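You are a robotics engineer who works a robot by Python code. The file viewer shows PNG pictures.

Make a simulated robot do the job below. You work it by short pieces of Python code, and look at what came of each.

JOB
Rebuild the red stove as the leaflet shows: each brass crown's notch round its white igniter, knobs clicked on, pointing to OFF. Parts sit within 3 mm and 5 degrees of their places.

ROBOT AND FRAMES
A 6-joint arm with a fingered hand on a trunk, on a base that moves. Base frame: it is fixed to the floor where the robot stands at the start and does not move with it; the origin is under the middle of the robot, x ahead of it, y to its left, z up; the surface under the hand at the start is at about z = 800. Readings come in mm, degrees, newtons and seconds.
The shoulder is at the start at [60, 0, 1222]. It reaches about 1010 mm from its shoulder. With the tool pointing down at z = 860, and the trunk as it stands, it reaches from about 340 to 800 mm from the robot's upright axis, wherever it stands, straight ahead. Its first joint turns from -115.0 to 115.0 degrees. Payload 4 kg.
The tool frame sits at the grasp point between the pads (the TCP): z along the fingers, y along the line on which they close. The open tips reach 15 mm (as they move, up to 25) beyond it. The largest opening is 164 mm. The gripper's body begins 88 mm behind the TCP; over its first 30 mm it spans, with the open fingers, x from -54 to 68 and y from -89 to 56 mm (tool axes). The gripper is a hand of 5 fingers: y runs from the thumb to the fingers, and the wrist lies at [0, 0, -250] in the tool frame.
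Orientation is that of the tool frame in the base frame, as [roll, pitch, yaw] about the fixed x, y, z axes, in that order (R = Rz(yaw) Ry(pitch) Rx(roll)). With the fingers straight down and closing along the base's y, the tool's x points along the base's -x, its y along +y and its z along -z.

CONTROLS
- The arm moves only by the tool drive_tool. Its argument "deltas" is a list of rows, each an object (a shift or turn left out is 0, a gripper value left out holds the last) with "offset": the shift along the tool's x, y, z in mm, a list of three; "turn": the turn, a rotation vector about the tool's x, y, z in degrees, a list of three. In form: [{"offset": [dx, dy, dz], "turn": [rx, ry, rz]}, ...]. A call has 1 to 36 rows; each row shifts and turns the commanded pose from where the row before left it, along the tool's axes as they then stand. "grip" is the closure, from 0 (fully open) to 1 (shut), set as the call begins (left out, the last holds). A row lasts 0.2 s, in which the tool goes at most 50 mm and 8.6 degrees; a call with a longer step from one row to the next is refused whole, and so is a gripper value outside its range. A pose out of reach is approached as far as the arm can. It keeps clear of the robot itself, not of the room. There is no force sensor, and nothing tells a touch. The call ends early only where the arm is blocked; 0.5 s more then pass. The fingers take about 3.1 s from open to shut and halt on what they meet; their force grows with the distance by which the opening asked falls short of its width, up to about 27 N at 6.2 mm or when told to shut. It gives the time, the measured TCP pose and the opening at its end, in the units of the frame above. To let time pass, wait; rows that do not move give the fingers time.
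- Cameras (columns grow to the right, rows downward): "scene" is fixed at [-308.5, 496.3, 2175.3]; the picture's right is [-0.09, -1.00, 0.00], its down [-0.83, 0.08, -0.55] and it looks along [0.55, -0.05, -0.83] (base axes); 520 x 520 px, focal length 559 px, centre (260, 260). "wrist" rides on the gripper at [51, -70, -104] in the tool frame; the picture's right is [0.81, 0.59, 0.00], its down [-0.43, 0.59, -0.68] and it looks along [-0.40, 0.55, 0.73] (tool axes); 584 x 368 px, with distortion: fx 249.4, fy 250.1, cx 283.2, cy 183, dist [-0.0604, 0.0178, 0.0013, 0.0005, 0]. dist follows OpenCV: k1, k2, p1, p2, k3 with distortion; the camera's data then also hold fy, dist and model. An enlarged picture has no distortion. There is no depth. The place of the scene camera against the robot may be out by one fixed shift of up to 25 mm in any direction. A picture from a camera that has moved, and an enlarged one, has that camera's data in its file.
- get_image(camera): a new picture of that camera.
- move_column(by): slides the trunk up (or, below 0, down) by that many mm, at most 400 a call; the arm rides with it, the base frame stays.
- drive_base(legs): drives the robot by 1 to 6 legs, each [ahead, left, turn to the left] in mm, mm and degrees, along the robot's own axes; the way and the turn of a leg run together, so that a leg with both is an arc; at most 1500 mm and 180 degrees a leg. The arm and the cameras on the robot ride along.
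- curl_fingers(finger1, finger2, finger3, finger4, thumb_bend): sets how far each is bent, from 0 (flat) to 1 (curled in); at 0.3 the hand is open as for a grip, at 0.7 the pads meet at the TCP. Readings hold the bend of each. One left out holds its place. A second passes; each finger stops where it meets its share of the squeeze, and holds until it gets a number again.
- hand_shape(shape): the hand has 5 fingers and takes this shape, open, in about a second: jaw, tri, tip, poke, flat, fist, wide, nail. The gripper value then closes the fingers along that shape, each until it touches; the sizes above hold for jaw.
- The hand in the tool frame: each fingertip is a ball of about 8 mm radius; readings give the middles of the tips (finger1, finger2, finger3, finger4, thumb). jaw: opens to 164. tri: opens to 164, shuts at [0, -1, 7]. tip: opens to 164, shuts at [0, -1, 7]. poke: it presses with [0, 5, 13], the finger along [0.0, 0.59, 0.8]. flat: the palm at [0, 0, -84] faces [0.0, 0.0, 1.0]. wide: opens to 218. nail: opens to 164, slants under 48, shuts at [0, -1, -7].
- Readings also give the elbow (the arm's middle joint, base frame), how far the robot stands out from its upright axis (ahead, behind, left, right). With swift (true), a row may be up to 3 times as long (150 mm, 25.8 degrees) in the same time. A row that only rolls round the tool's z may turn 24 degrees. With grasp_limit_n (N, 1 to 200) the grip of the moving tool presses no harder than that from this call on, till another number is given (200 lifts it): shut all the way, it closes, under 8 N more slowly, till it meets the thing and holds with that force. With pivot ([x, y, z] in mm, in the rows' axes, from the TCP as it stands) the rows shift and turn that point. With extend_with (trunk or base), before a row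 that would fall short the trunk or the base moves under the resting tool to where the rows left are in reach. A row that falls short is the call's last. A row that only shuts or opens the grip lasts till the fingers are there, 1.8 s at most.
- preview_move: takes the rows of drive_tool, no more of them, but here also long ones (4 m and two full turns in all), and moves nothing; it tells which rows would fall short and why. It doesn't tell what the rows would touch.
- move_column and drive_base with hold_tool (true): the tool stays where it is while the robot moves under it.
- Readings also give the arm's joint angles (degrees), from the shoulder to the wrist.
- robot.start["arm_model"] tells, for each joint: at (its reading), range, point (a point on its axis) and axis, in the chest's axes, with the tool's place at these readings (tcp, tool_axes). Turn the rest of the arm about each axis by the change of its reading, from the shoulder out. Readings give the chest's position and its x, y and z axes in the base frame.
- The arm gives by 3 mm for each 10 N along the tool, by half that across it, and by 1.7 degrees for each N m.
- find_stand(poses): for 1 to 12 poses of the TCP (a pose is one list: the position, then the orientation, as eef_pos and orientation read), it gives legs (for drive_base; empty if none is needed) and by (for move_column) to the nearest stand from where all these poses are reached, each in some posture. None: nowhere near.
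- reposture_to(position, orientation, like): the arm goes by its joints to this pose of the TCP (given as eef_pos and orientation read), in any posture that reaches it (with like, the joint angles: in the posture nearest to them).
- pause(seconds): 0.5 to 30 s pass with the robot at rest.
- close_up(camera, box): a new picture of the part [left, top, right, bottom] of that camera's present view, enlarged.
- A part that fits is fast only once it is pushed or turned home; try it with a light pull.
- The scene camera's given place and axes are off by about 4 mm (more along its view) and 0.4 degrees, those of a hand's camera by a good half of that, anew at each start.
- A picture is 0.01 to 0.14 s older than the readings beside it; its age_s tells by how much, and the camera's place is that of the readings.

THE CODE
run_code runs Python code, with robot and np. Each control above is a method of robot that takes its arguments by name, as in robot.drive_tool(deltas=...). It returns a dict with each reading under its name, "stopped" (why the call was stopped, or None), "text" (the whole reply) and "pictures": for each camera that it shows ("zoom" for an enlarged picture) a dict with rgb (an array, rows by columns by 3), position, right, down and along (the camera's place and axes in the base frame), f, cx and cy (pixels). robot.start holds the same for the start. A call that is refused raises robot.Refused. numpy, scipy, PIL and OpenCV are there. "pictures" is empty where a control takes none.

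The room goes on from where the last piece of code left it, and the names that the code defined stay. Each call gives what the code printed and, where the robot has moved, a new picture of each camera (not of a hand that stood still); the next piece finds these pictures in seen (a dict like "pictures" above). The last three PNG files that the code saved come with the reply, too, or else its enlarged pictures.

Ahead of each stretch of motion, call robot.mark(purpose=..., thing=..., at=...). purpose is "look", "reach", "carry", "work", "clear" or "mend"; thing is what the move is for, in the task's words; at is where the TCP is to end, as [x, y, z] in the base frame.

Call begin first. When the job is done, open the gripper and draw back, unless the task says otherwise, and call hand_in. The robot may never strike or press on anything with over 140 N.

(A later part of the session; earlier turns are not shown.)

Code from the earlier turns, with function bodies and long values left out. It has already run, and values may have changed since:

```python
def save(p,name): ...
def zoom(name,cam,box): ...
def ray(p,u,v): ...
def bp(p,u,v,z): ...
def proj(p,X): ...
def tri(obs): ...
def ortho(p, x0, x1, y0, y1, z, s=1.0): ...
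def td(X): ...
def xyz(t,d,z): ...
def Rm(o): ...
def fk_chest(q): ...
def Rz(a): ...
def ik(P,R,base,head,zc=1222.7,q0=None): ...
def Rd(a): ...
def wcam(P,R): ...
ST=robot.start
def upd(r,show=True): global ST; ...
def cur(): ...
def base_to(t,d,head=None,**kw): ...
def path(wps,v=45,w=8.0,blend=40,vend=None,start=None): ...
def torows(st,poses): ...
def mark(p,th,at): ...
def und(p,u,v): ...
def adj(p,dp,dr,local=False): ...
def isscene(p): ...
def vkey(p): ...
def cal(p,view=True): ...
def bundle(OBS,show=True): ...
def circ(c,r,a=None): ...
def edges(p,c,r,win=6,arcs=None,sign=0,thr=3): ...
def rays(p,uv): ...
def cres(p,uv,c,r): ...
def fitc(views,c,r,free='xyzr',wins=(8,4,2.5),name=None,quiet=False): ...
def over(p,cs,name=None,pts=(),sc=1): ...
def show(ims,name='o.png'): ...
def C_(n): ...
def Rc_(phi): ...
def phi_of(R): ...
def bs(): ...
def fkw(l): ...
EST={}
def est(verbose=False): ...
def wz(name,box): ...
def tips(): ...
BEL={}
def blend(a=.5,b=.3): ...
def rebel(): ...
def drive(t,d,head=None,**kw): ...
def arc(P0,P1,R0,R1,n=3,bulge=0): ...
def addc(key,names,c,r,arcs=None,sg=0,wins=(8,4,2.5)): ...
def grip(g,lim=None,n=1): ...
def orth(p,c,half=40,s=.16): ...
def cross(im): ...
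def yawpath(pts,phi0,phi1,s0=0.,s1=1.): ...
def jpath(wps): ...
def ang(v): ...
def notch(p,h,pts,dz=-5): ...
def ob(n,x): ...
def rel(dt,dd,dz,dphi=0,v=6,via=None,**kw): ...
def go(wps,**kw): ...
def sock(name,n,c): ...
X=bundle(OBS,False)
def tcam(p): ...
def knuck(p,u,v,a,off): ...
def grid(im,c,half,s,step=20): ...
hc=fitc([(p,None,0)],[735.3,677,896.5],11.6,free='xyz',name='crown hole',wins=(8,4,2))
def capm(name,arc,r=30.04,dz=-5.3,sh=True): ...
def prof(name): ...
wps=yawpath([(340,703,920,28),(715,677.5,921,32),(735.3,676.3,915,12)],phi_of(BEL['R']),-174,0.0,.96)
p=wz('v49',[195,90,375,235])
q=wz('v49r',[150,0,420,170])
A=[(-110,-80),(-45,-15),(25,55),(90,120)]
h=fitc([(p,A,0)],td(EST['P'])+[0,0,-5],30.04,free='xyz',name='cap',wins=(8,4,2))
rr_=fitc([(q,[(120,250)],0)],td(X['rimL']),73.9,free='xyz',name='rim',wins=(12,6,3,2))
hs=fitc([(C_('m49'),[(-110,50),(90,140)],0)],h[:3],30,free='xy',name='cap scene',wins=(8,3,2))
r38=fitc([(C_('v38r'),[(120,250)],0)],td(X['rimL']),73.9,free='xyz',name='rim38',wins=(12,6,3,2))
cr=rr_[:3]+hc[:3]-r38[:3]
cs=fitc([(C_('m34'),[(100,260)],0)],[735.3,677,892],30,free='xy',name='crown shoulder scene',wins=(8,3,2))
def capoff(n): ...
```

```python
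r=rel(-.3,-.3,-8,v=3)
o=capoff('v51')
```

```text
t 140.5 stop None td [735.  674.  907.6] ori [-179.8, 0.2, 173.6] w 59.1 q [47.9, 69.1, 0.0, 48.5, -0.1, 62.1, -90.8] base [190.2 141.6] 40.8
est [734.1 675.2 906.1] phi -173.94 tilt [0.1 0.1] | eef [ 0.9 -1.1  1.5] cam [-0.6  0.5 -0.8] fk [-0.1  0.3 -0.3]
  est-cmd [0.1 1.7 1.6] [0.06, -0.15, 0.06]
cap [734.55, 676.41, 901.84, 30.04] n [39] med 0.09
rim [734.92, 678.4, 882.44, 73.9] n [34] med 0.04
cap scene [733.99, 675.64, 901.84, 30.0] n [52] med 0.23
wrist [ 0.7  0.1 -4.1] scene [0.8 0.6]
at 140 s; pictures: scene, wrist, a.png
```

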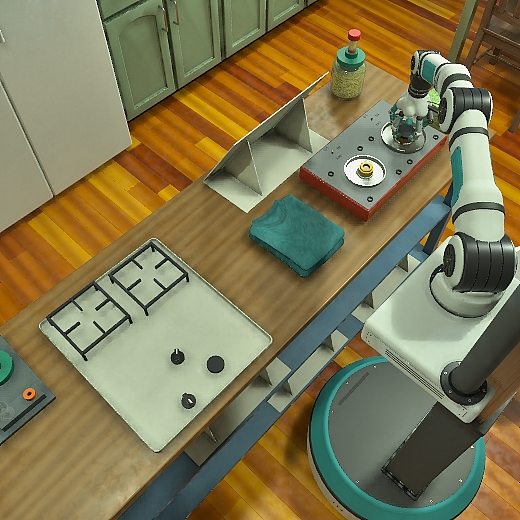

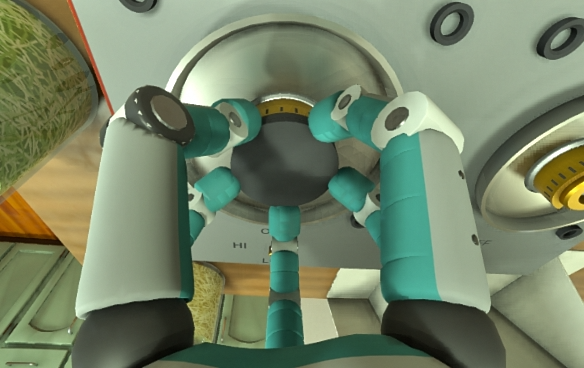

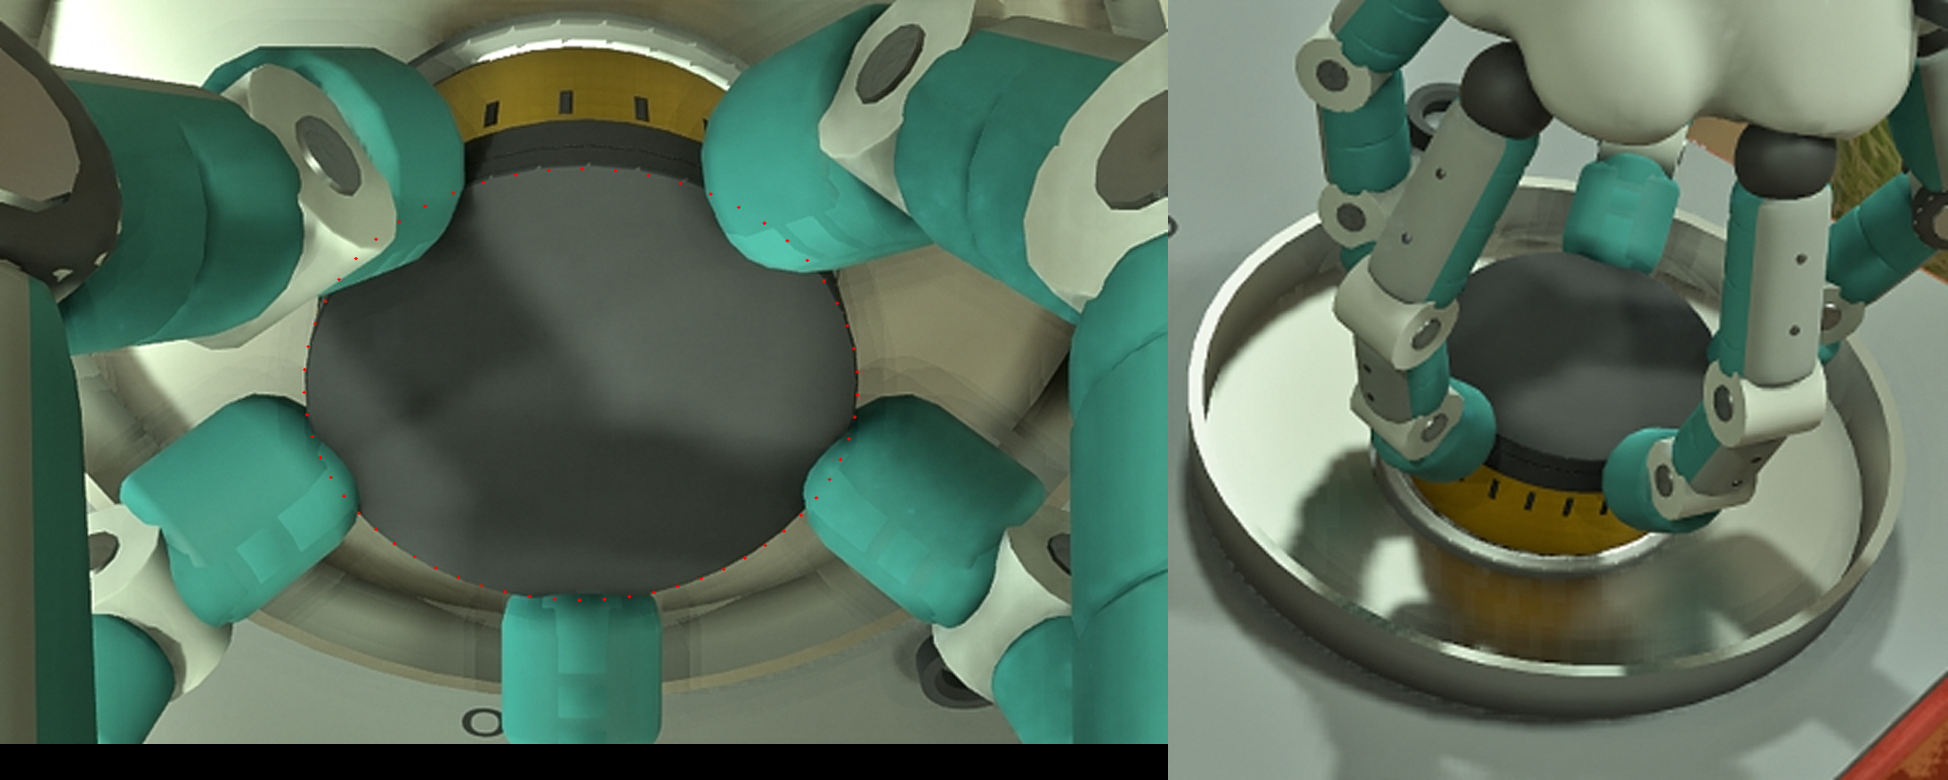

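```python
mark('clear','large burner cap',xyz(720,676,940))
grip(1-78/218)
blend(.7,.3)
P=td(BEL['P'])
mark('reach','small burner cap',xyz(-221.6,572.4,819))
wps=yawpath([(P[0],P[1],932,18),(P[0]-50,P[1]-5,942,35),(-160,580,915,46),(-221.6,572.4,862,25)],phi_of(BEL['R']),-100,0.05,.93)
jpath(wps)
r=go(wps,blend=45)
p=wz('v52',[195,40,375,170])
h=fitc([(p,[(-40,200)],0)],[-221.6,572.4,814.2],23,free='xyr',name='cap',wins=(14,8,4,2))
zoom('m52','scene',[383,112,423,152])
show([over(p,[h],sc=2),over(C_('m52'),[],sc=1.5)],'a.png')
```

```text
t 142.0 stop None td [735.7 674.4 905.7] ori [-179.8, 0.2, 173.6] w 77.0 q [47.9, 69.3, 0.0, 48.4, -0.1, 62.2, -90.8] base [190.2 141.6] 40.8
[0.51, 0.51, 0.51, 0.51, 0.51] [[44.2, -14.2, 6.6], [27.6, 37.7, 6.6], [-28.0, 37.9, 6.9], [-45.0, -14.4, 7.8], [0.3, -46.6, 7.6]]
est [734.2 674.8 904.8] phi -173.98 tilt [ 0.2 -0. ] | eef [ 1.6 -0.4  0.9] cam [-0.  -0.1  0.4] fk [-0.8  0.2 -0.6]
[734.1 674.4 932. ] -174 [ 48.   66.7   0.   49.4  -0.2  63.8 -90.7] 0.0
[711.5 672.1 936.5] -174 [ 46.9  62.1   0.   57.4  -0.2  60.4 -89.6] 0.0
[684.1 669.4 942. ] -172 [ 45.6  57.5   0.   65.4  -0.2  57.1 -90.5] 0.0
[491.3 649.  935.8] -155 [ 32.9  38.7   0.  101.7  -0.2  39.6 -93.9] 0.0
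[270.6 625.6 928.8] -137 [  9.6  28.5   0.  122.5  -0.3  29.  -89.1] 0.0
[ 49.8 602.2 921.7] -118 [-20.3  29.    0.  123.4  -0.2  27.7 -77.8] 0.0
[-160.  580.  915.] -101 [-43.6  39.1   0.  105.5  -0.   35.5 -72.1] 0.0
[-168.3  579.   907.9] -100 [-44.4  40.5   0.  104.4  -0.   35.3 -72.3] 0.0
[-221.6  572.4  862. ] -100 [-48.8  49.6   0.   95.5  -0.   35.  -67.9] 0.0
t 148.6 stop None td [-221.1  570.3  860.8] ori [-179.9, -0.1, -112.5] w 77.7 q [-48.8, 49.0, 0.0, 96.8, 0.1, 34.1, -68.0] base [190.2 141.6] 40.8
est [-221.3  570.7  860.7] phi -100.13 tilt [ 0. -0.] | eef [ 0.2 -0.4  0.1] cam [-0.6 -1.3 -0.6] fk [0.2 0.8 0.3]
  est-cmd [ 0.3 -1.7 -1.3] [-0.05, -0.05, -0.13]
cap [-222.47, 573.76, 814.2, 23.09] n [78] med 0.01
at 149 s; pictures: scene, wrist, a.png
```

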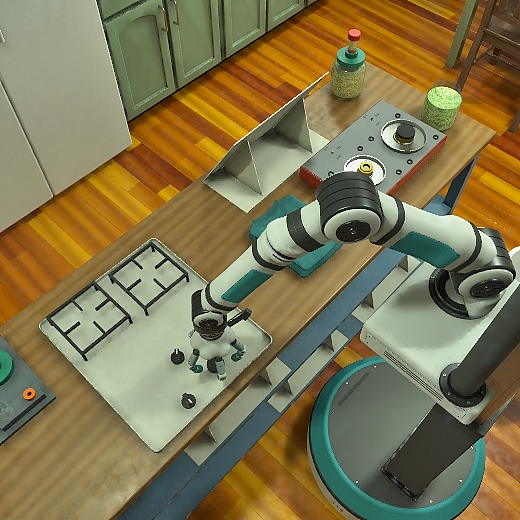

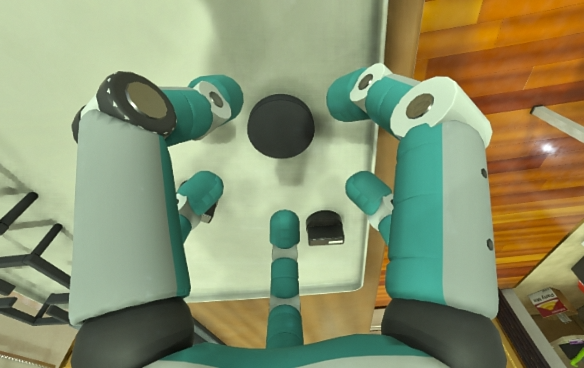

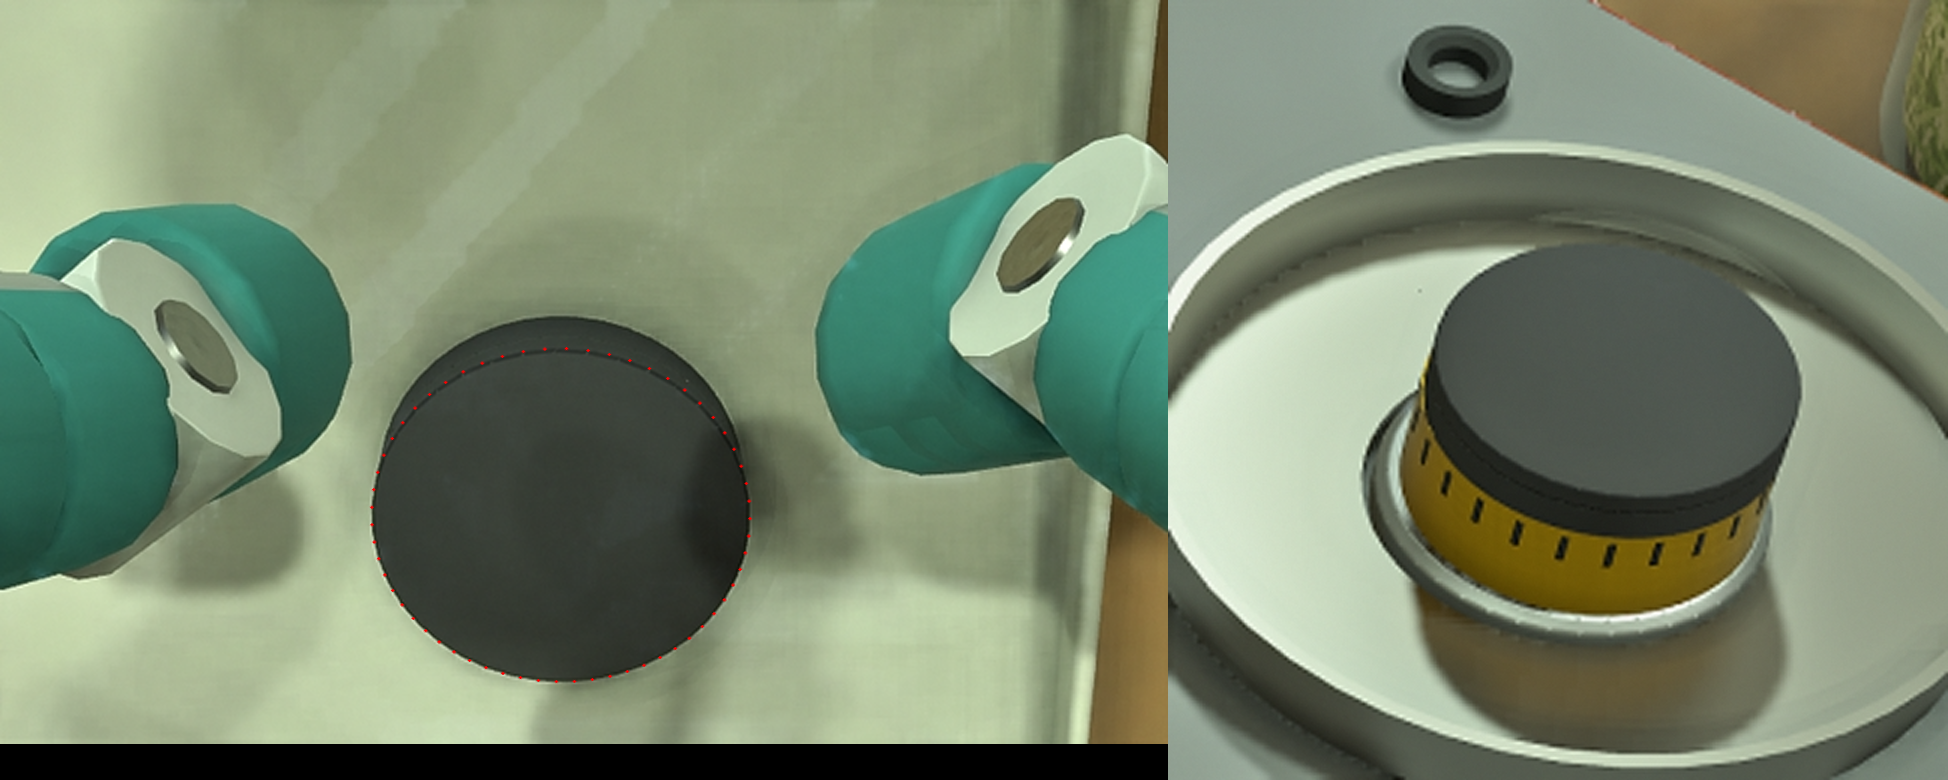

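```python
wz('v52k',[280,195,370,255])
Rt=BEL['R'];blend(.8,.3)
c=xyz(-222.4,573.6,0)
r=go([(c+[0,0,838],Rt,12),(c+[0,0,817.6],Rt,6)],grip=1-61/218,blend=25);print(r['fingertips'])
ph=phi_of(EST['R']);A=[(ph+60,ph+85),(ph+132,ph+157),(ph+203,ph+228),(ph+275,ph+300)]
h=capm('v53',[(ph+60,ph+300)],23.04)
assert np.hypot(*(h[:2]-td(EST['P'])[:2]))<3.5 and h[2]-td(EST['P'])[2]>-6.3
grip(1-26/218,16)
h=capm('v54',A,23.04)
mark('carry','small burner cap',xyz(525,674,906))
r=rel(0,0,28,v=8)
h=capm('v55',A,23.04)
```

```text
t 150.4 stop None td [-221.8  573.   820.2] ori [179.9, -0.1, -112.2] w 61.9 q [-48.7, 54.5, 0.0, 94.0, 0.2, 31.5, -68.9] base [190.2 141.6] 40.8
est [-222.4  573.1  819.8] phi -99.63 tilt [-0.  -0.1] | eef [ 0.6 -0.1  0.4] cam [-0.3 -0.6 -1.5] fk [-0.1  0.4  0.5]
  est-cmd [ 0.  -0.5  2.2] [-0.11, 0.04, 0.37]
[[36.6, -12.4, 5.9], [23.3, 31.4, 6.3], [-21.8, 30.5, 5.7], [-34.8, -12.4, 5.7], [0.3, -39.0, 6.3]]
cap [-222.7, 573.42, 814.51, 23.04] n [77] med 0.01
  in hand [-0.3  0.3 -5.3] tips z 5.98 r 38.24
t 151.1 stop None td [-222.2  572.3  822.1] ori [179.8, -0.1, -112.2] w 37.8 q [-48.7, 54.4, 0.0, 94.0, 0.4, 31.5, -69.0] base [190.2 141.6] 40.8
[0.59, 0.59, 0.59, 0.6, 0.61] [[27.8, -8.8, 7.1], [17.8, 24.8, 8.0], [-17.0, 23.7, 7.4], [-26.3, -9.3, 6.7], [-0.8, -28.3, 7.1]]
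est [-223.4  572.8  821.2] phi -99.63 tilt [-0.1 -0.1] | eef [ 1.1 -0.5  0.9] cam [-1.1 -0.1 -1.4] fk [-0.   0.3  0.3]
cap [-223.18, 572.33, 815.71, 23.04] n [32] med 0.04
  in hand [ 0.2 -0.5 -5.5] tips z 7.26 r 29.01
t 152.6 stop None td [-223.1  572.   846.1] ori [-180.0, -0.1, -112.2] w 43.7 q [-48.8, 50.9, 0.0, 95.7, 0.1, 33.4, -68.6] base [190.2 141.6] 40.8
est [-222.6  571.9  846.6] phi -99.68 tilt [ 0.1 -0.1] | eef [-0.5  0.1 -0.5] cam [ 0.7 -0.8 -0.9] fk [-0.1  0.4  0.7]
  est-cmd [-0.2 -1.7  1. ] [-0.08, -0.08, 0.32]
cap [-222.29, 571.49, 842.35, 23.04] n [34] med 0.09
  in hand [ 0.3 -0.4 -4.3] tips z 5.42 r 28.0
at 153 s; pictures: scene, wrist, a.png
```

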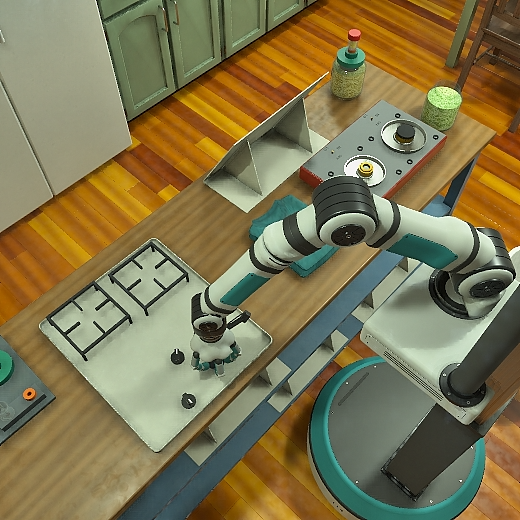

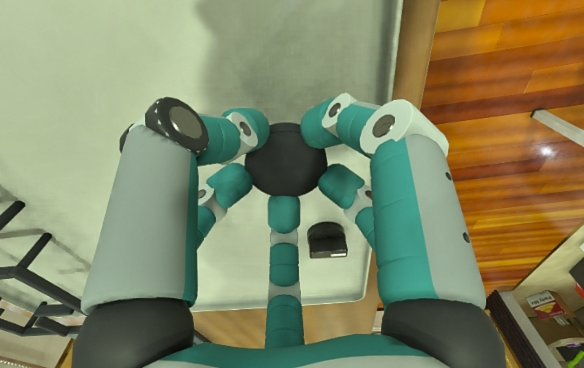

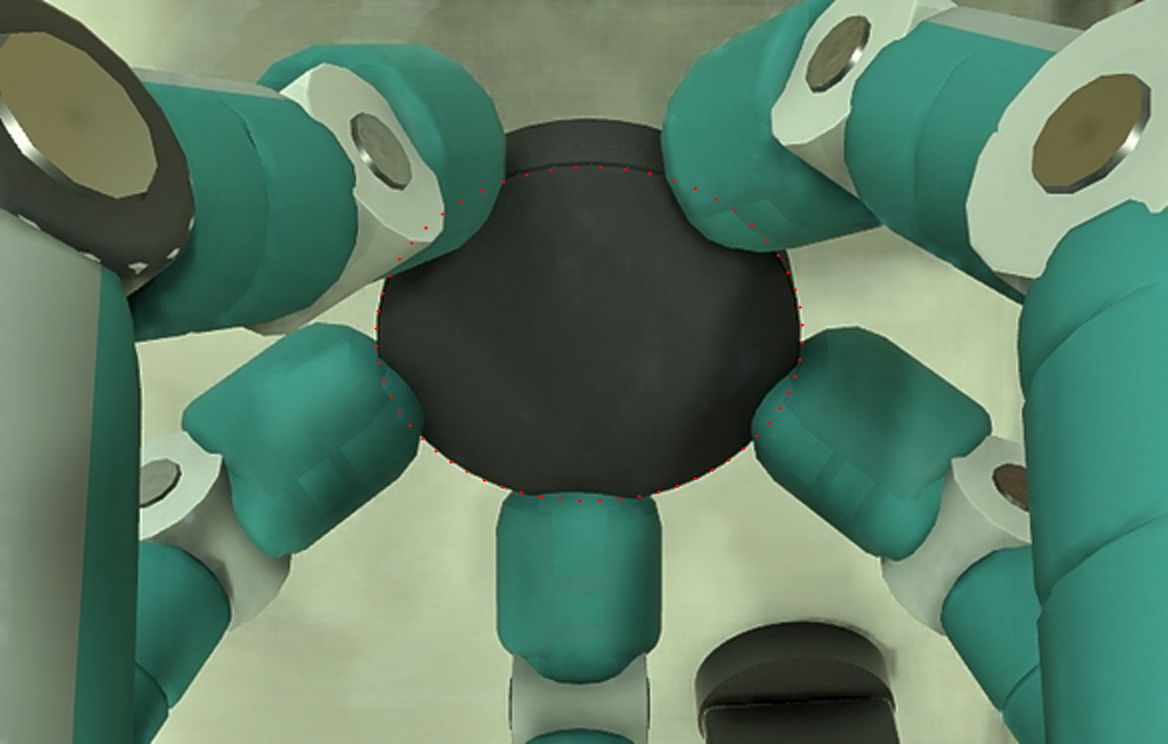

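```python
def arcpts(end,zfun,v,n=8,last=1.):
    x,y,h=ST['robot x, y, heading'];c=td(np.array([x,y,0])+Rz(h)@[58.8,-1.8,0])[:2]
    a=td(BEL['P'])[:2]-c;b=np.array(end[:2])-c;r0,r1=np.hypot(*a),np.hypot(*b);a0,a1=ang(a),ang(b);out=[]
    for s in np.linspace(0,last,n+1)[1:]:
        rr=r0+(r1-r0)*s;aa=np.radians(a0+(a1-a0)*s);out.append((c[0]-rr*np.sin(aa),c[1]+rr*np.cos(aa),zfun(s),v))
    return out
blend(.7)
z0=td(BEL['P'])[2]
pts=arcpts((525,674),lambda s:z0+(921-z0)*min(1,s/.3),32,10,.98)+[(525,674,914,12)]
wps=yawpath(pts,phi_of(BEL['R']),-170,0,.97)
r=go(wps,blend=70)
ph=phi_of(EST['R']);A=[(ph+60,ph+85),(ph+132,ph+157),(ph+203,ph+228),(ph+275,ph+300),(ph-10,ph+10)]
def capoffS(n):
    p=wz(n,[195,90,375,235]);q=wz(n+'r',[150,0,420,170]);zoom('m'+n,'scene',[340,145,390,195])
    h=fitc([(p,A,0)],td(EST['P'])+[0,0,-4.4],23.04,free='xyz',name='cap',wins=(8,4,2))
    rr_=fitc([(q,[(125,255)],0)],td(X['rimS']),64,free='xyz',name='rim',wins=(12,6,3,2))
    hs=fitc([(C_('m'+n),[(-110,50),(90,140)],0)],h[:3],23,free='xy',name='cap scene',wins=(8,3,2))
    cr=rr_[:3]+dS;print('crown',cr,'wrist',cr-h[:3],'scene',csS[:2]-hs[:2])
    show([over(p,[h,np.r_[cr[:2],cr[2]-5,23],np.r_[cr[:2],cr[2]-23,23]],sc=2),over(C_('m'+n),[hs],sc=1.5)],'a.png');return cr-h[:3],csS[:2]-hs[:2]
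csS=fitc([(C_('m27'),[(130,260)],0)],[524.8,674,892],23,free='xy',name='crown shoulder scene',wins=(8,3,2))
a=fitc([(C_('v27'),None,0)],[525.8,675.7,897],11.6,free='xyz',name='hole27',wins=(4,2));b=fitc([(C_('v27'),[(20,80),(-80,-30)],0)],[525.5,676.5,882],64,free='xy',name='rim27',wins=(8,4,2))
print(a[:3]-b[:3],td(X['postL']-X['rimS']))
dS=np.r_[td(X['postL']-X['rimS'])[:2],15.3]
o=capoffS('v56')
```

```text
t 159.6 stop None td [524.7 677.3 917.5] ori [179.8, 0.0, 177.9] w 26.4 q [34.1, 45.7, 0.0, 91.8, 0.2, 42.5, -81.6] base [190.2 141.6] 40.8
est [524.7 677.4 917.3] phi -169.62 tilt [-0.2  0. ] | eef [ 0.1 -0.2  0.2] cam [ 1.  -0.3 -0.2] fk [-0.5  0.2 -0. ]
  est-cmd [-0.3  3.4  3.3] [0.05, 0.19, 0.38]
crown shoulder scene [525.27, 674.22, 892.0, 23.0] n [41] med 0.01
hole27 [525.65, 675.65, 896.99, 11.6] n [105] med 0.01
rim27 [524.58, 675.98, 882.0, 64.0] n [27] med 0.04
[ 1.1 -0.3 15. ] [ 0.3 -1.7  8.7]
cap [523.3, 678.83, 910.09, 23.04] n [9] med 0.16
rim [524.51, 676.02, 882.72, 64.0] n [42] med 0.05
cap scene [521.82, 677.14, 910.09, 23.0] n [22] med 0.27
crown [524.8 674.4 898. ] wrist [  1.5  -4.5 -12.1] scene [ 3.4 -2.9]
at 160 s; pictures: scene, wrist, a.png
```

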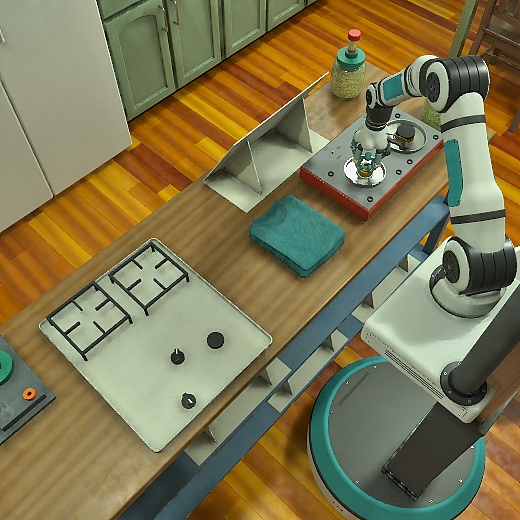

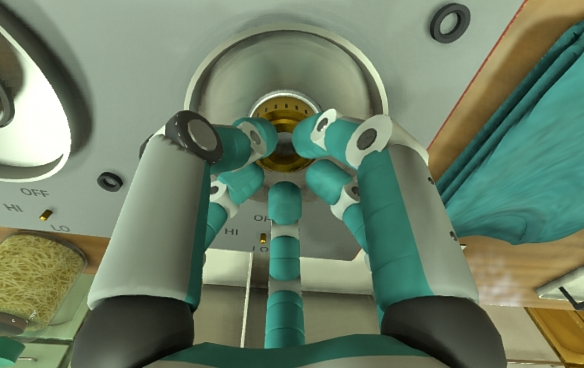

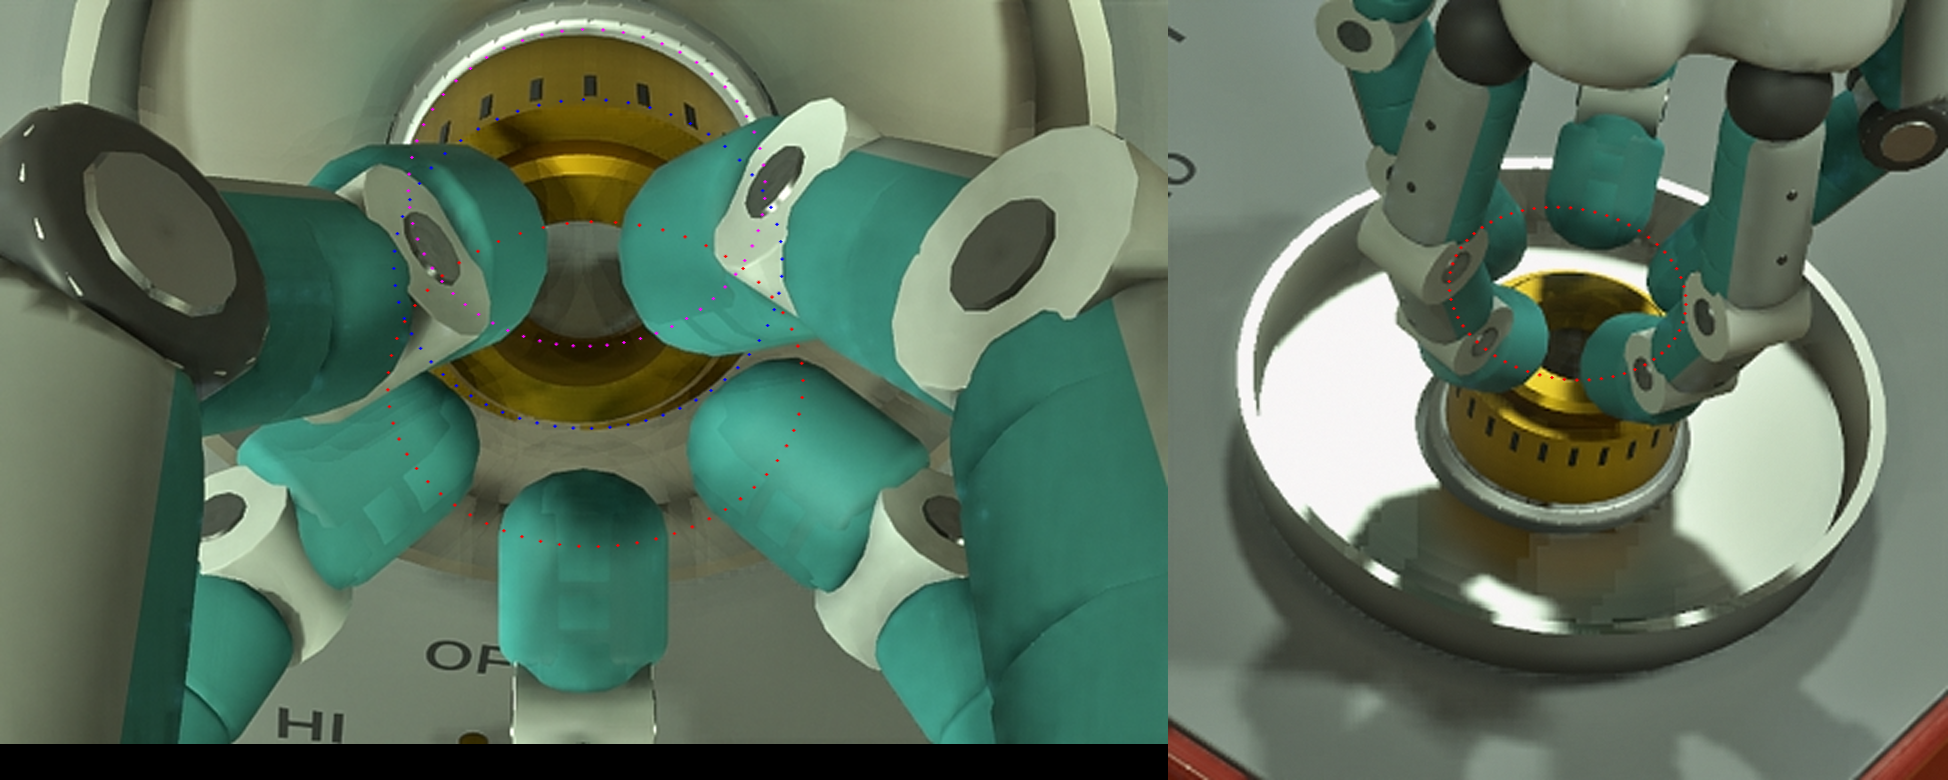

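```python
p=C_('v56');shS=fitc([(p,[(165,215),(-25,45)],0)],[524.9,674.6,893],23,free='xyz',name='shoulder',wins=(6,3,2))
r56=fitc([(C_('v56r'),[(125,255)],0)],td(X['rimS']),64,free='xyz',name='rim',wins=(12,6,3,2));dS=shS[:3]+[0,0,5]-r56[:3];print(dS)
zoom('d5','scene',[197,322,233,358]);zoom('kA','scene',[162,341,192,371]);zoom('kB','scene',[173,385,203,415])
cS=fitc([(C_('d5'),[(-120,60)],0)],td(bp(C_('d5'),265,255,814.3)),23,free='xyr',name='cap',wins=(25,10,4,2))
show([over(C_('d5'),[cS]),cross(orth(C_('kA'),[-277,657,829.8],30,.12)),cross(orth(C_('kB'),[-337,551,829.5],30,.12))],'a.png')
show([cross(orth(C_('v36k'),[-277,657,829.8],30,.12)),cross(orth(C_('v21b'),[-277,657,829.8],30,.12)),cross(orth(C_('v52k'),[-337,551,829.5],30,.12)),cross(orth(C_('v36k2'),[-337,551,829.5],30,.12))],'b.png')
```

```text
shoulder [525.62, 675.5, 892.3, 23.0] n [33] med 0.01
rim [524.51, 676.02, 882.72, 64.0] n [42] med 0.05
[ 1.1 -0.5 14.6]
cap [-174.42, 621.39, 814.3, 23.01] n [61] med 0.02
at 160 s; pictures: a.png, b.png
```

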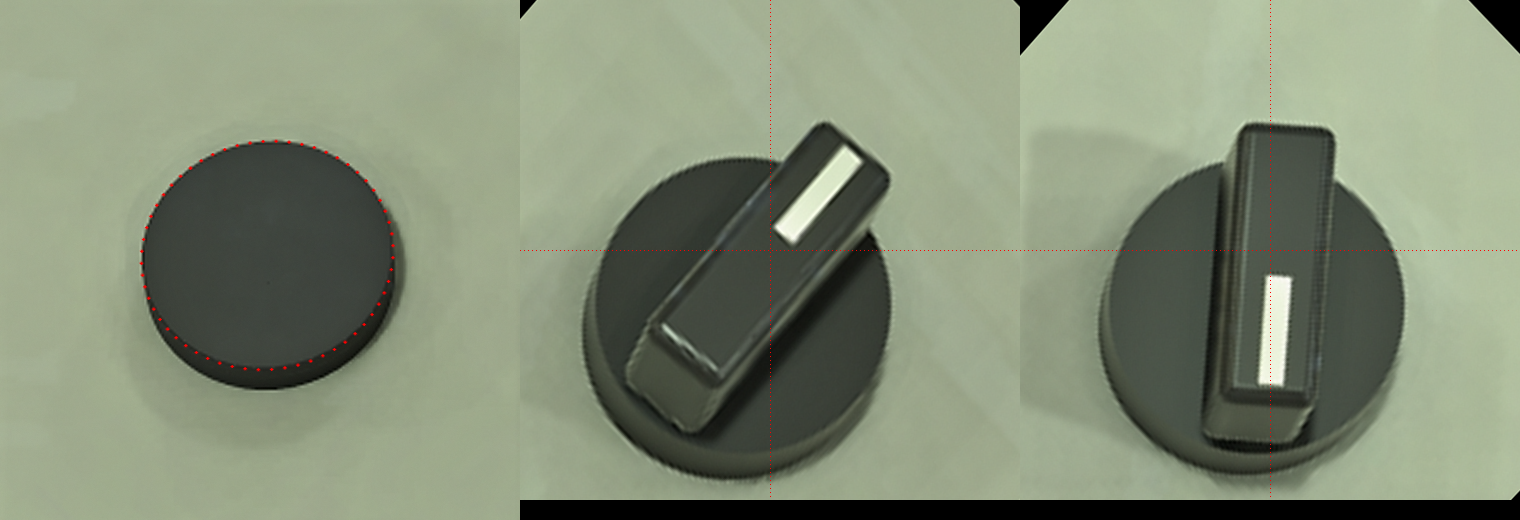

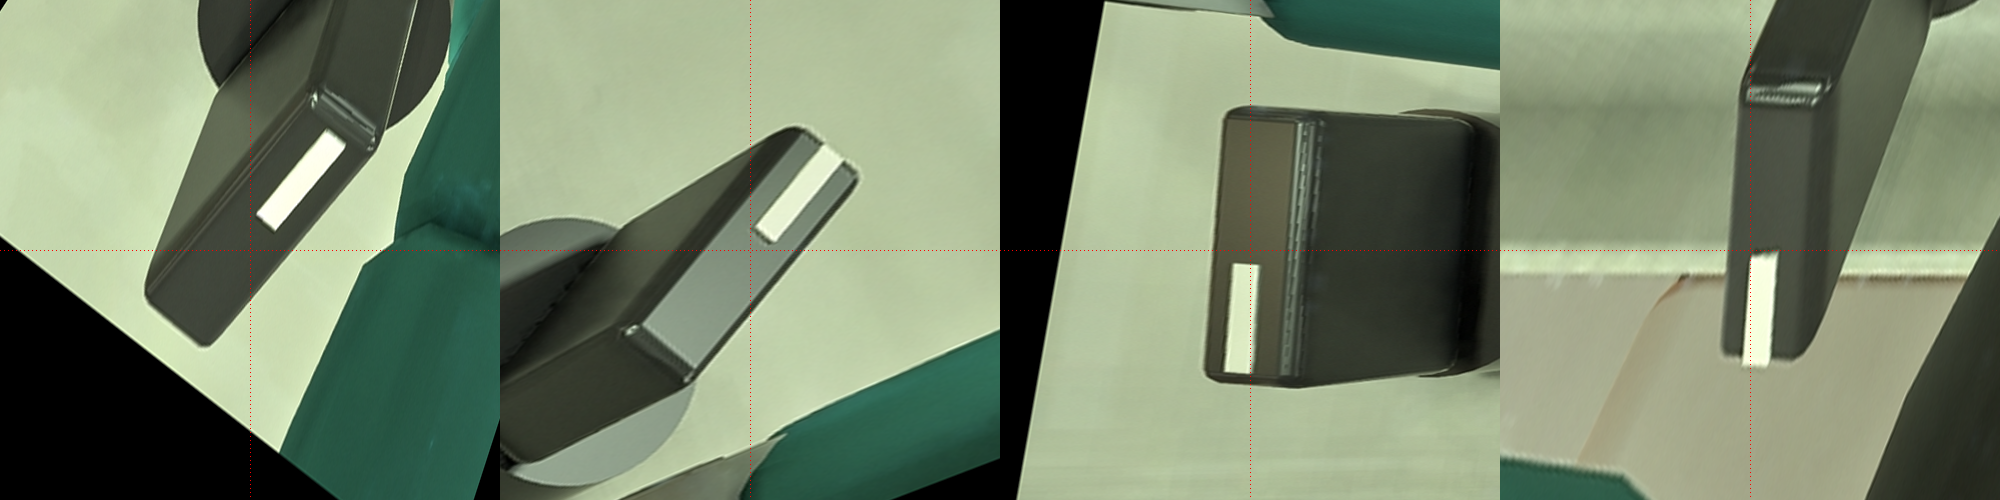

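```python
mark('mend','small burner cap',xyz(cS[0],cS[1],819))
blend(.7,.3)
wps=yawpath([(490,672,930,30),(cS[0]+60,cS[1]+5,905,46),(cS[0],cS[1],858,25)],phi_of(BEL['R']),-109,0.0,.93)
r=go(wps,grip=1-61/218,lim=6,blend=50)
p=wz('v57',[195,40,375,170])
h=fitc([(p,[(-40,190)],0)],cS[:3],23.04,free='xyz',name='cap',wins=(14,8,4,2))
k=wz('v57k',[225,170,345,250])
show([over(p,[h],sc=1.5),over(k,[[-276.7,656.7,813.3,17.7]],sc=1.5)],'a.png')
```

```text
t 164.8 stop None td [-173.7  619.6  856.8] ori [-179.8, 0.0, -121.6] w 61.1 q [-41.8, 49.8, 0.0, 95.9, -0.2, 34.2, -65.9] base [190.2 141.6] 40.8
est [-173.6  620.8  856.4] phi -109.1 tilt [0.1 0.1] | eef [-0.1 -1.2  0.4] cam [-0.5 -0.9 -0.9] fk [0.3 1.  0.3]
  est-cmd [ 0.8 -0.6 -1.6] [0.05, -0.12, -0.1]
cap [-174.27, 622.89, 813.8, 23.04] n [71] med 0.01
at 165 s; pictures: scene, wrist, a.png
```

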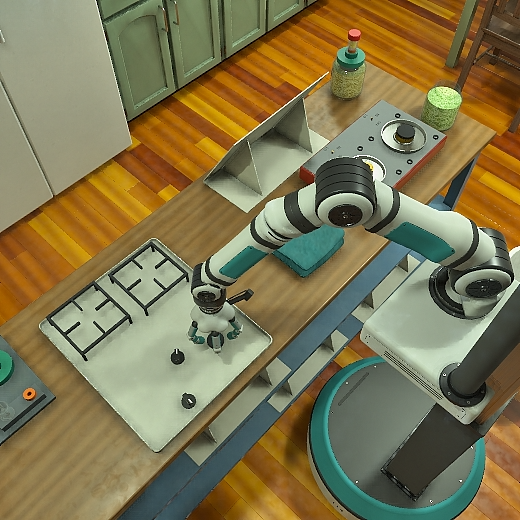

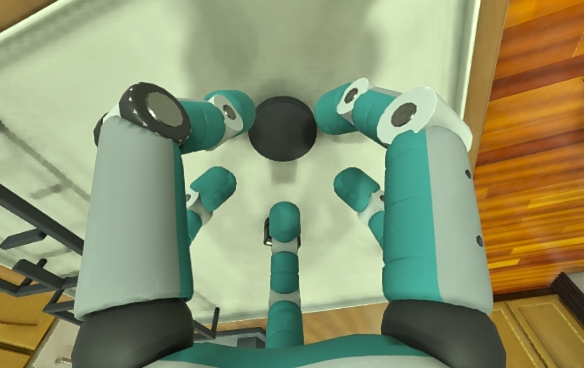

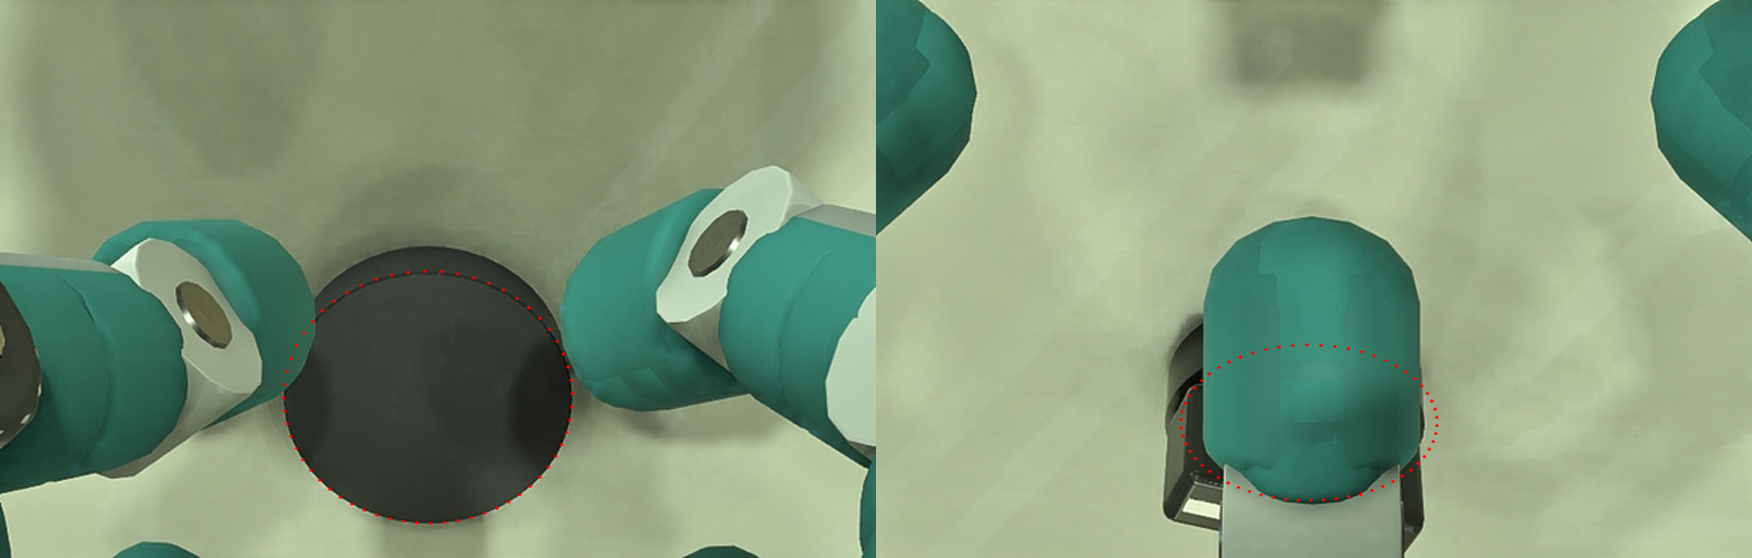

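```python
Rt=BEL['R'];blend(.8,.3)
c=xyz(h[0],h[1],0)
r=go([(c+[0,0,836],Rt,12),(c+[0,0,818.4],Rt,6)],blend=25)
ph=phi_of(EST['R']);A=[(ph+60,ph+85),(ph+132,ph+157),(ph+203,ph+228),(ph+275,ph+300),(ph-10,ph+10)]
h=capm('v58',[(ph+60,ph+300)],23.04)
assert np.hypot(*(h[:2]-td(EST['P'])[:2]))<3.5 and h[2]-td(EST['P'])[2]>-6.0
grip(1-26/218,7)
h=capm('v59',A,23.04)
mark('mend','small burner cap',xyz(-276,658.5,835))
r=rel(0,0,28.5,v=6)
h=capm('v60',A,23.04)
assert h[2]-td(EST['P'])[2]>-6.2
P=BEL['P'];tg=xyz(-276,658.5,0)-xyz(h[0],h[1],0)
r=go([(P+tg,BEL['R'],10)],blend=60)
h=capm('v61',A,23.04)
k=wz('v61k',[225,70,345,170]);zoom('m61','scene',[157,330,197,370])
show([over(k,[h,[-276,658.5,805.3,17.7],[-276,658.5,813.3,17.7]],sc=2),over(C_('m61'),[h],sc=1.5)],'a.png')
```

```text
t 166.2 stop None td [-173.7  622.2  818.9] ori [-179.9, 0.1, -121.5] w 61.7 q [-41.7, 54.6, 0.0, 93.6, -0.2, 31.6, -66.0] base [190.2 141.6] 40.8
est [-173.9  622.7  819.7] phi -109.06 tilt [0.1 0.2] | eef [ 0.2 -0.5 -0.8] cam [-0.5 -1.3 -0.5] fk [0.2 0.9 0.7]
  est-cmd [ 0.3 -0.2  1.3] [0.18, -0.06, -0.06]
cap [-174.35, 622.8, 814.44, 23.04] n [77] med 0.01
  in hand [-0.4  0.1 -5.3] tips z 6.38 r 38.26
t 167.6 stop None td [-173.6  622.7  819.4] ori [179.9, 0.1, -121.5] w 42.3 q [-41.7, 54.7, 0.0, 93.6, 0.0, 31.6, -66.1] base [190.2 141.6] 40.8
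[0.6, 0.6, 0.6, 0.6, 0.6] [[27.2, -9.2, 6.0], [16.8, 24.0, 5.7], [-18.1, 23.3, 5.8], [-27.0, -9.0, 6.2], [-0.5, -28.2, 5.9]]
est [-173.9  622.8  819. ] phi -109.12 tilt [-0.  0.] | eef [ 0.3 -0.2  0.4] cam [-0.9  0.1 -0.8] fk [0.3 0.  0.2]
cap [-174.81, 623.07, 813.43, 23.04] n [38] med 0.07
  in hand [-0.9  0.2 -5.5] tips z 5.92 r 28.84
t 169.2 stop None td [-174.4  622.3  845.3] ori [-179.8, 0.1, -121.5] w 42.3 q [-41.8, 51.3, 0.0, 94.9, -0.2, 33.7, -65.9] base [190.2 141.6] 40.8
est [-174.7  622.6  845.6] phi -109.1 tilt [0.2 0.1] | eef [ 0.3 -0.3 -0.3] cam [-0.2 -0.8 -1. ] fk [-0.1  0.5  0.7]
  est-cmd [-0.4 -0.3 -1.3] [0.09, -0.16, -0.1]
cap [-175.59, 622.61, 839.63, 23.04] n [36] med 0.07
  in hand [-0.9  0.  -5.9] tips z 6.16 r 28.54
t 172.3 stop None td [-274.8  659.9  844.8] ori [-179.8, 0.0, -121.5] w 43.2 q [-46.3, 63.0, 0.0, 70.5, -0.2, 46.5, -61.4] base [190.2 141.6] 40.8
est [-275.6  659.4  845. ] phi -109.07 tilt [0.2 0. ] | eef [ 0.9  0.6 -0.2] cam [-0.3  0.4 -1.3] fk [-0.3 -0.5  0.8]
  est-cmd [-1.   0.6 -1.9] [0.05, -0.2, -0.07]
cap [-276.73, 659.51, 839.38, 23.04] n [37] med 0.16
  in hand [-1.1  0.1 -5.6] tips z 5.94 r 28.25
at 172 s; pictures: scene, wrist, a.png
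```

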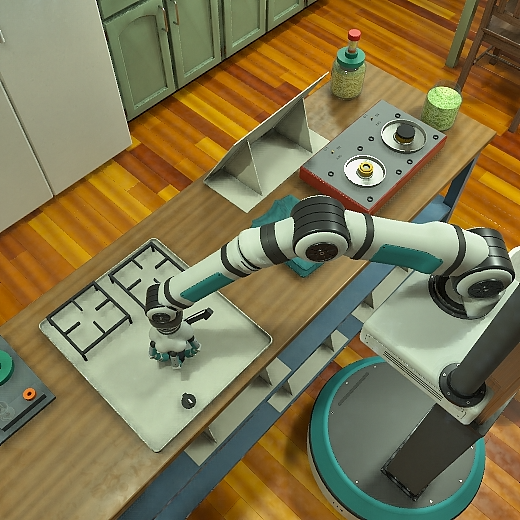

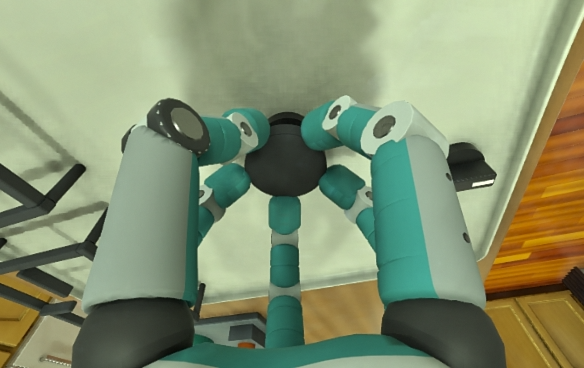

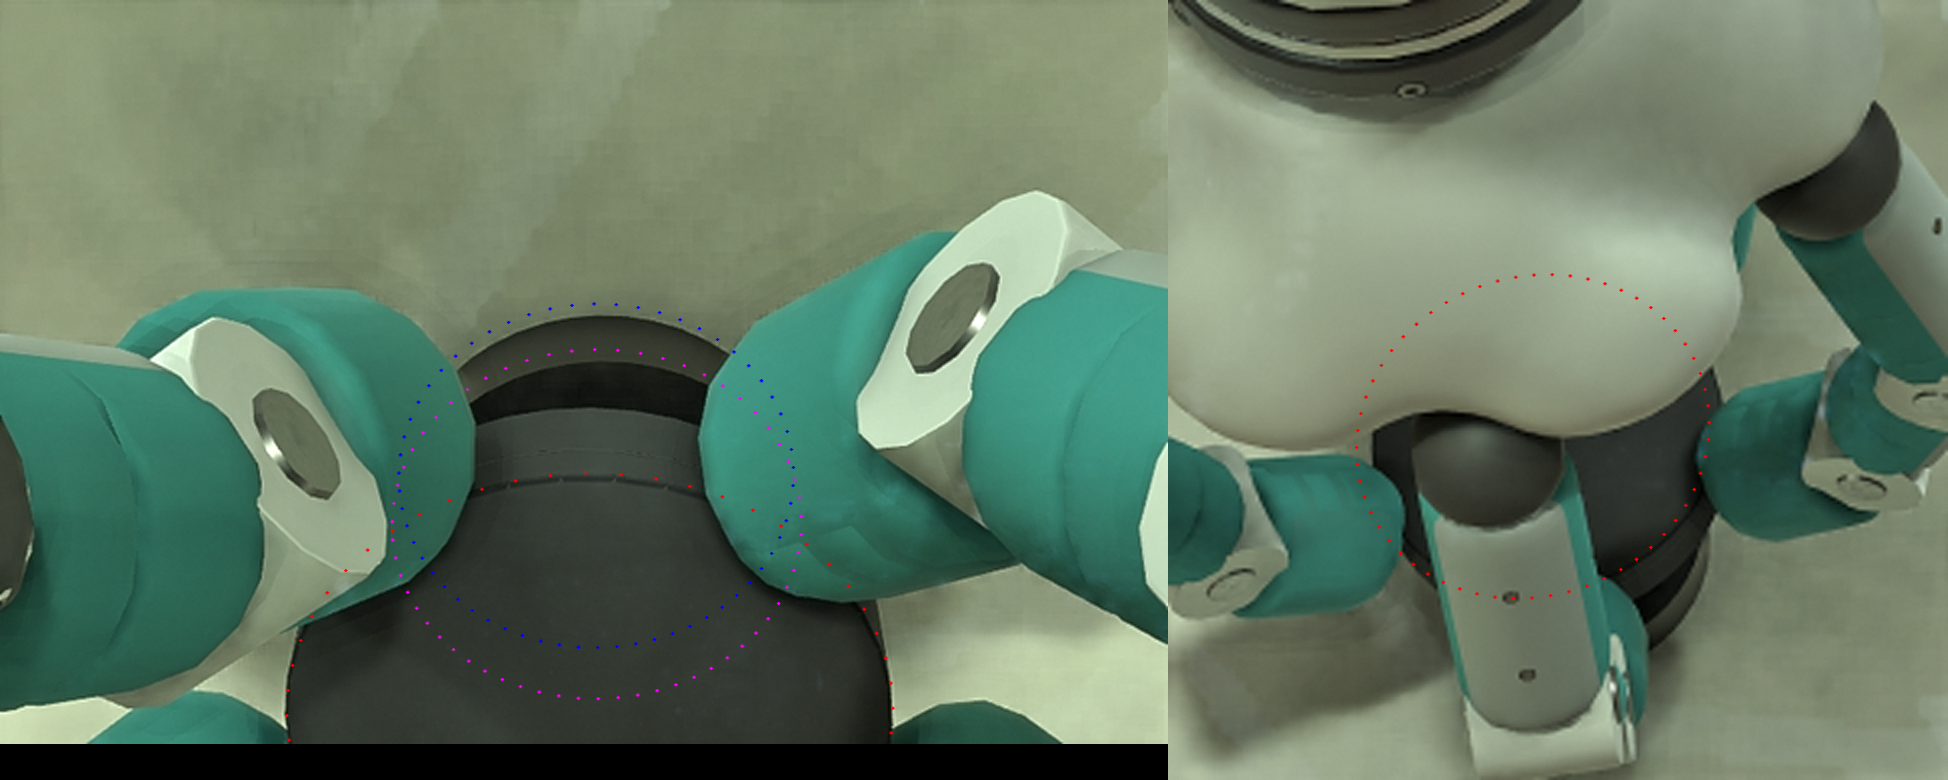

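```python
kn=fitc([(k,[(-145,-70)],0)],[-277,658.5,805.3],17.7,free='xy',name='knob',wins=(8,4,2))
dl=kn[:2]-h[:2];print(dl);assert np.hypot(*dl)<3
r=rel(dl[0],dl[1],-7,v=3,via=-.3)
h=capm('v62',A,23.04)
assert h[2]<834.3
grip(1-55/218)
r=rel(0,0,-4,v=4)
h=capm('v63',[(ph+60,ph+300)],23.04,dz=-1.5)
```

```text
knob [-277.12, 658.35, 805.3, 17.7] n [25] med 0.03
[-0.4 -1.2]
t 173.6 stop None td [-273.8  658.1  838.3] ori [-179.8, 0.1, -121.5] w 43.1 q [-46.4, 63.5, 0.0, 70.7, -0.1, 45.8, -61.3] base [190.2 141.6] 40.8
est [-275.2  657.   838.7] phi -109.12 tilt [0.2 0.1] | eef [ 1.4  1.2 -0.4] cam [-1.  -0.1 -0.1] fk [-0.2 -0.5  0.2]
  est-cmd [-0.2 -0.6 -1.2] [0.05, -0.17, -0.12]
cap [-276.34, 657.11, 833.01, 23.04] n [37] med 0.16
  in hand [-1.1  0.1 -5.7] tips z 6.1 r 28.3
t 175.1 stop None td [-273.9  658.2  838.5] ori [-179.8, 0.1, -121.5] w 55.7 q [-46.4, 63.5, 0.0, 70.7, -0.1, 45.8, -61.3] base [190.2 141.6] 40.8
[0.57, 0.57, 0.57, 0.57, 0.56] [[33.2, -10.9, 5.9], [20.1, 29.5, 5.4], [-20.3, 27.6, 6.0], [-32.5, -11.0, 5.3], [-0.3, -35.4, 6.7]]
est [-275.3  657.   838.7] phi -109.11 tilt [0.2 0.1] | eef [ 1.4  1.2 -0.2] cam [-1.  -0.1  0.1] fk [-0.2 -0.6  0. ]
t 175.8 stop None td [-275.1  657.9  834.4] ori [-179.8, 0.0, -121.5] w 55.4 q [-46.4, 63.9, 0.0, 70.5, -0.1, 45.6, -61.3] base [190.2 141.6] 40.8
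est [-275.2  657.   834.6] phi -109.14 tilt [0.2 0. ] | eef [ 0.1  0.9 -0.2] cam [ 0.4  0.  -0.7] fk [-0.3 -0.4  0.4]
  est-cmd [-0.1 -0.6 -1.3] [0.01, -0.17, -0.14]
cap [-276.11, 657.07, 832.31, 23.04] n [78] med 0.01
  in hand [-0.9  0.  -2.3] tips z 6.24 r 35.07
at 176 s; pictures: scene, wrist, a.png
```

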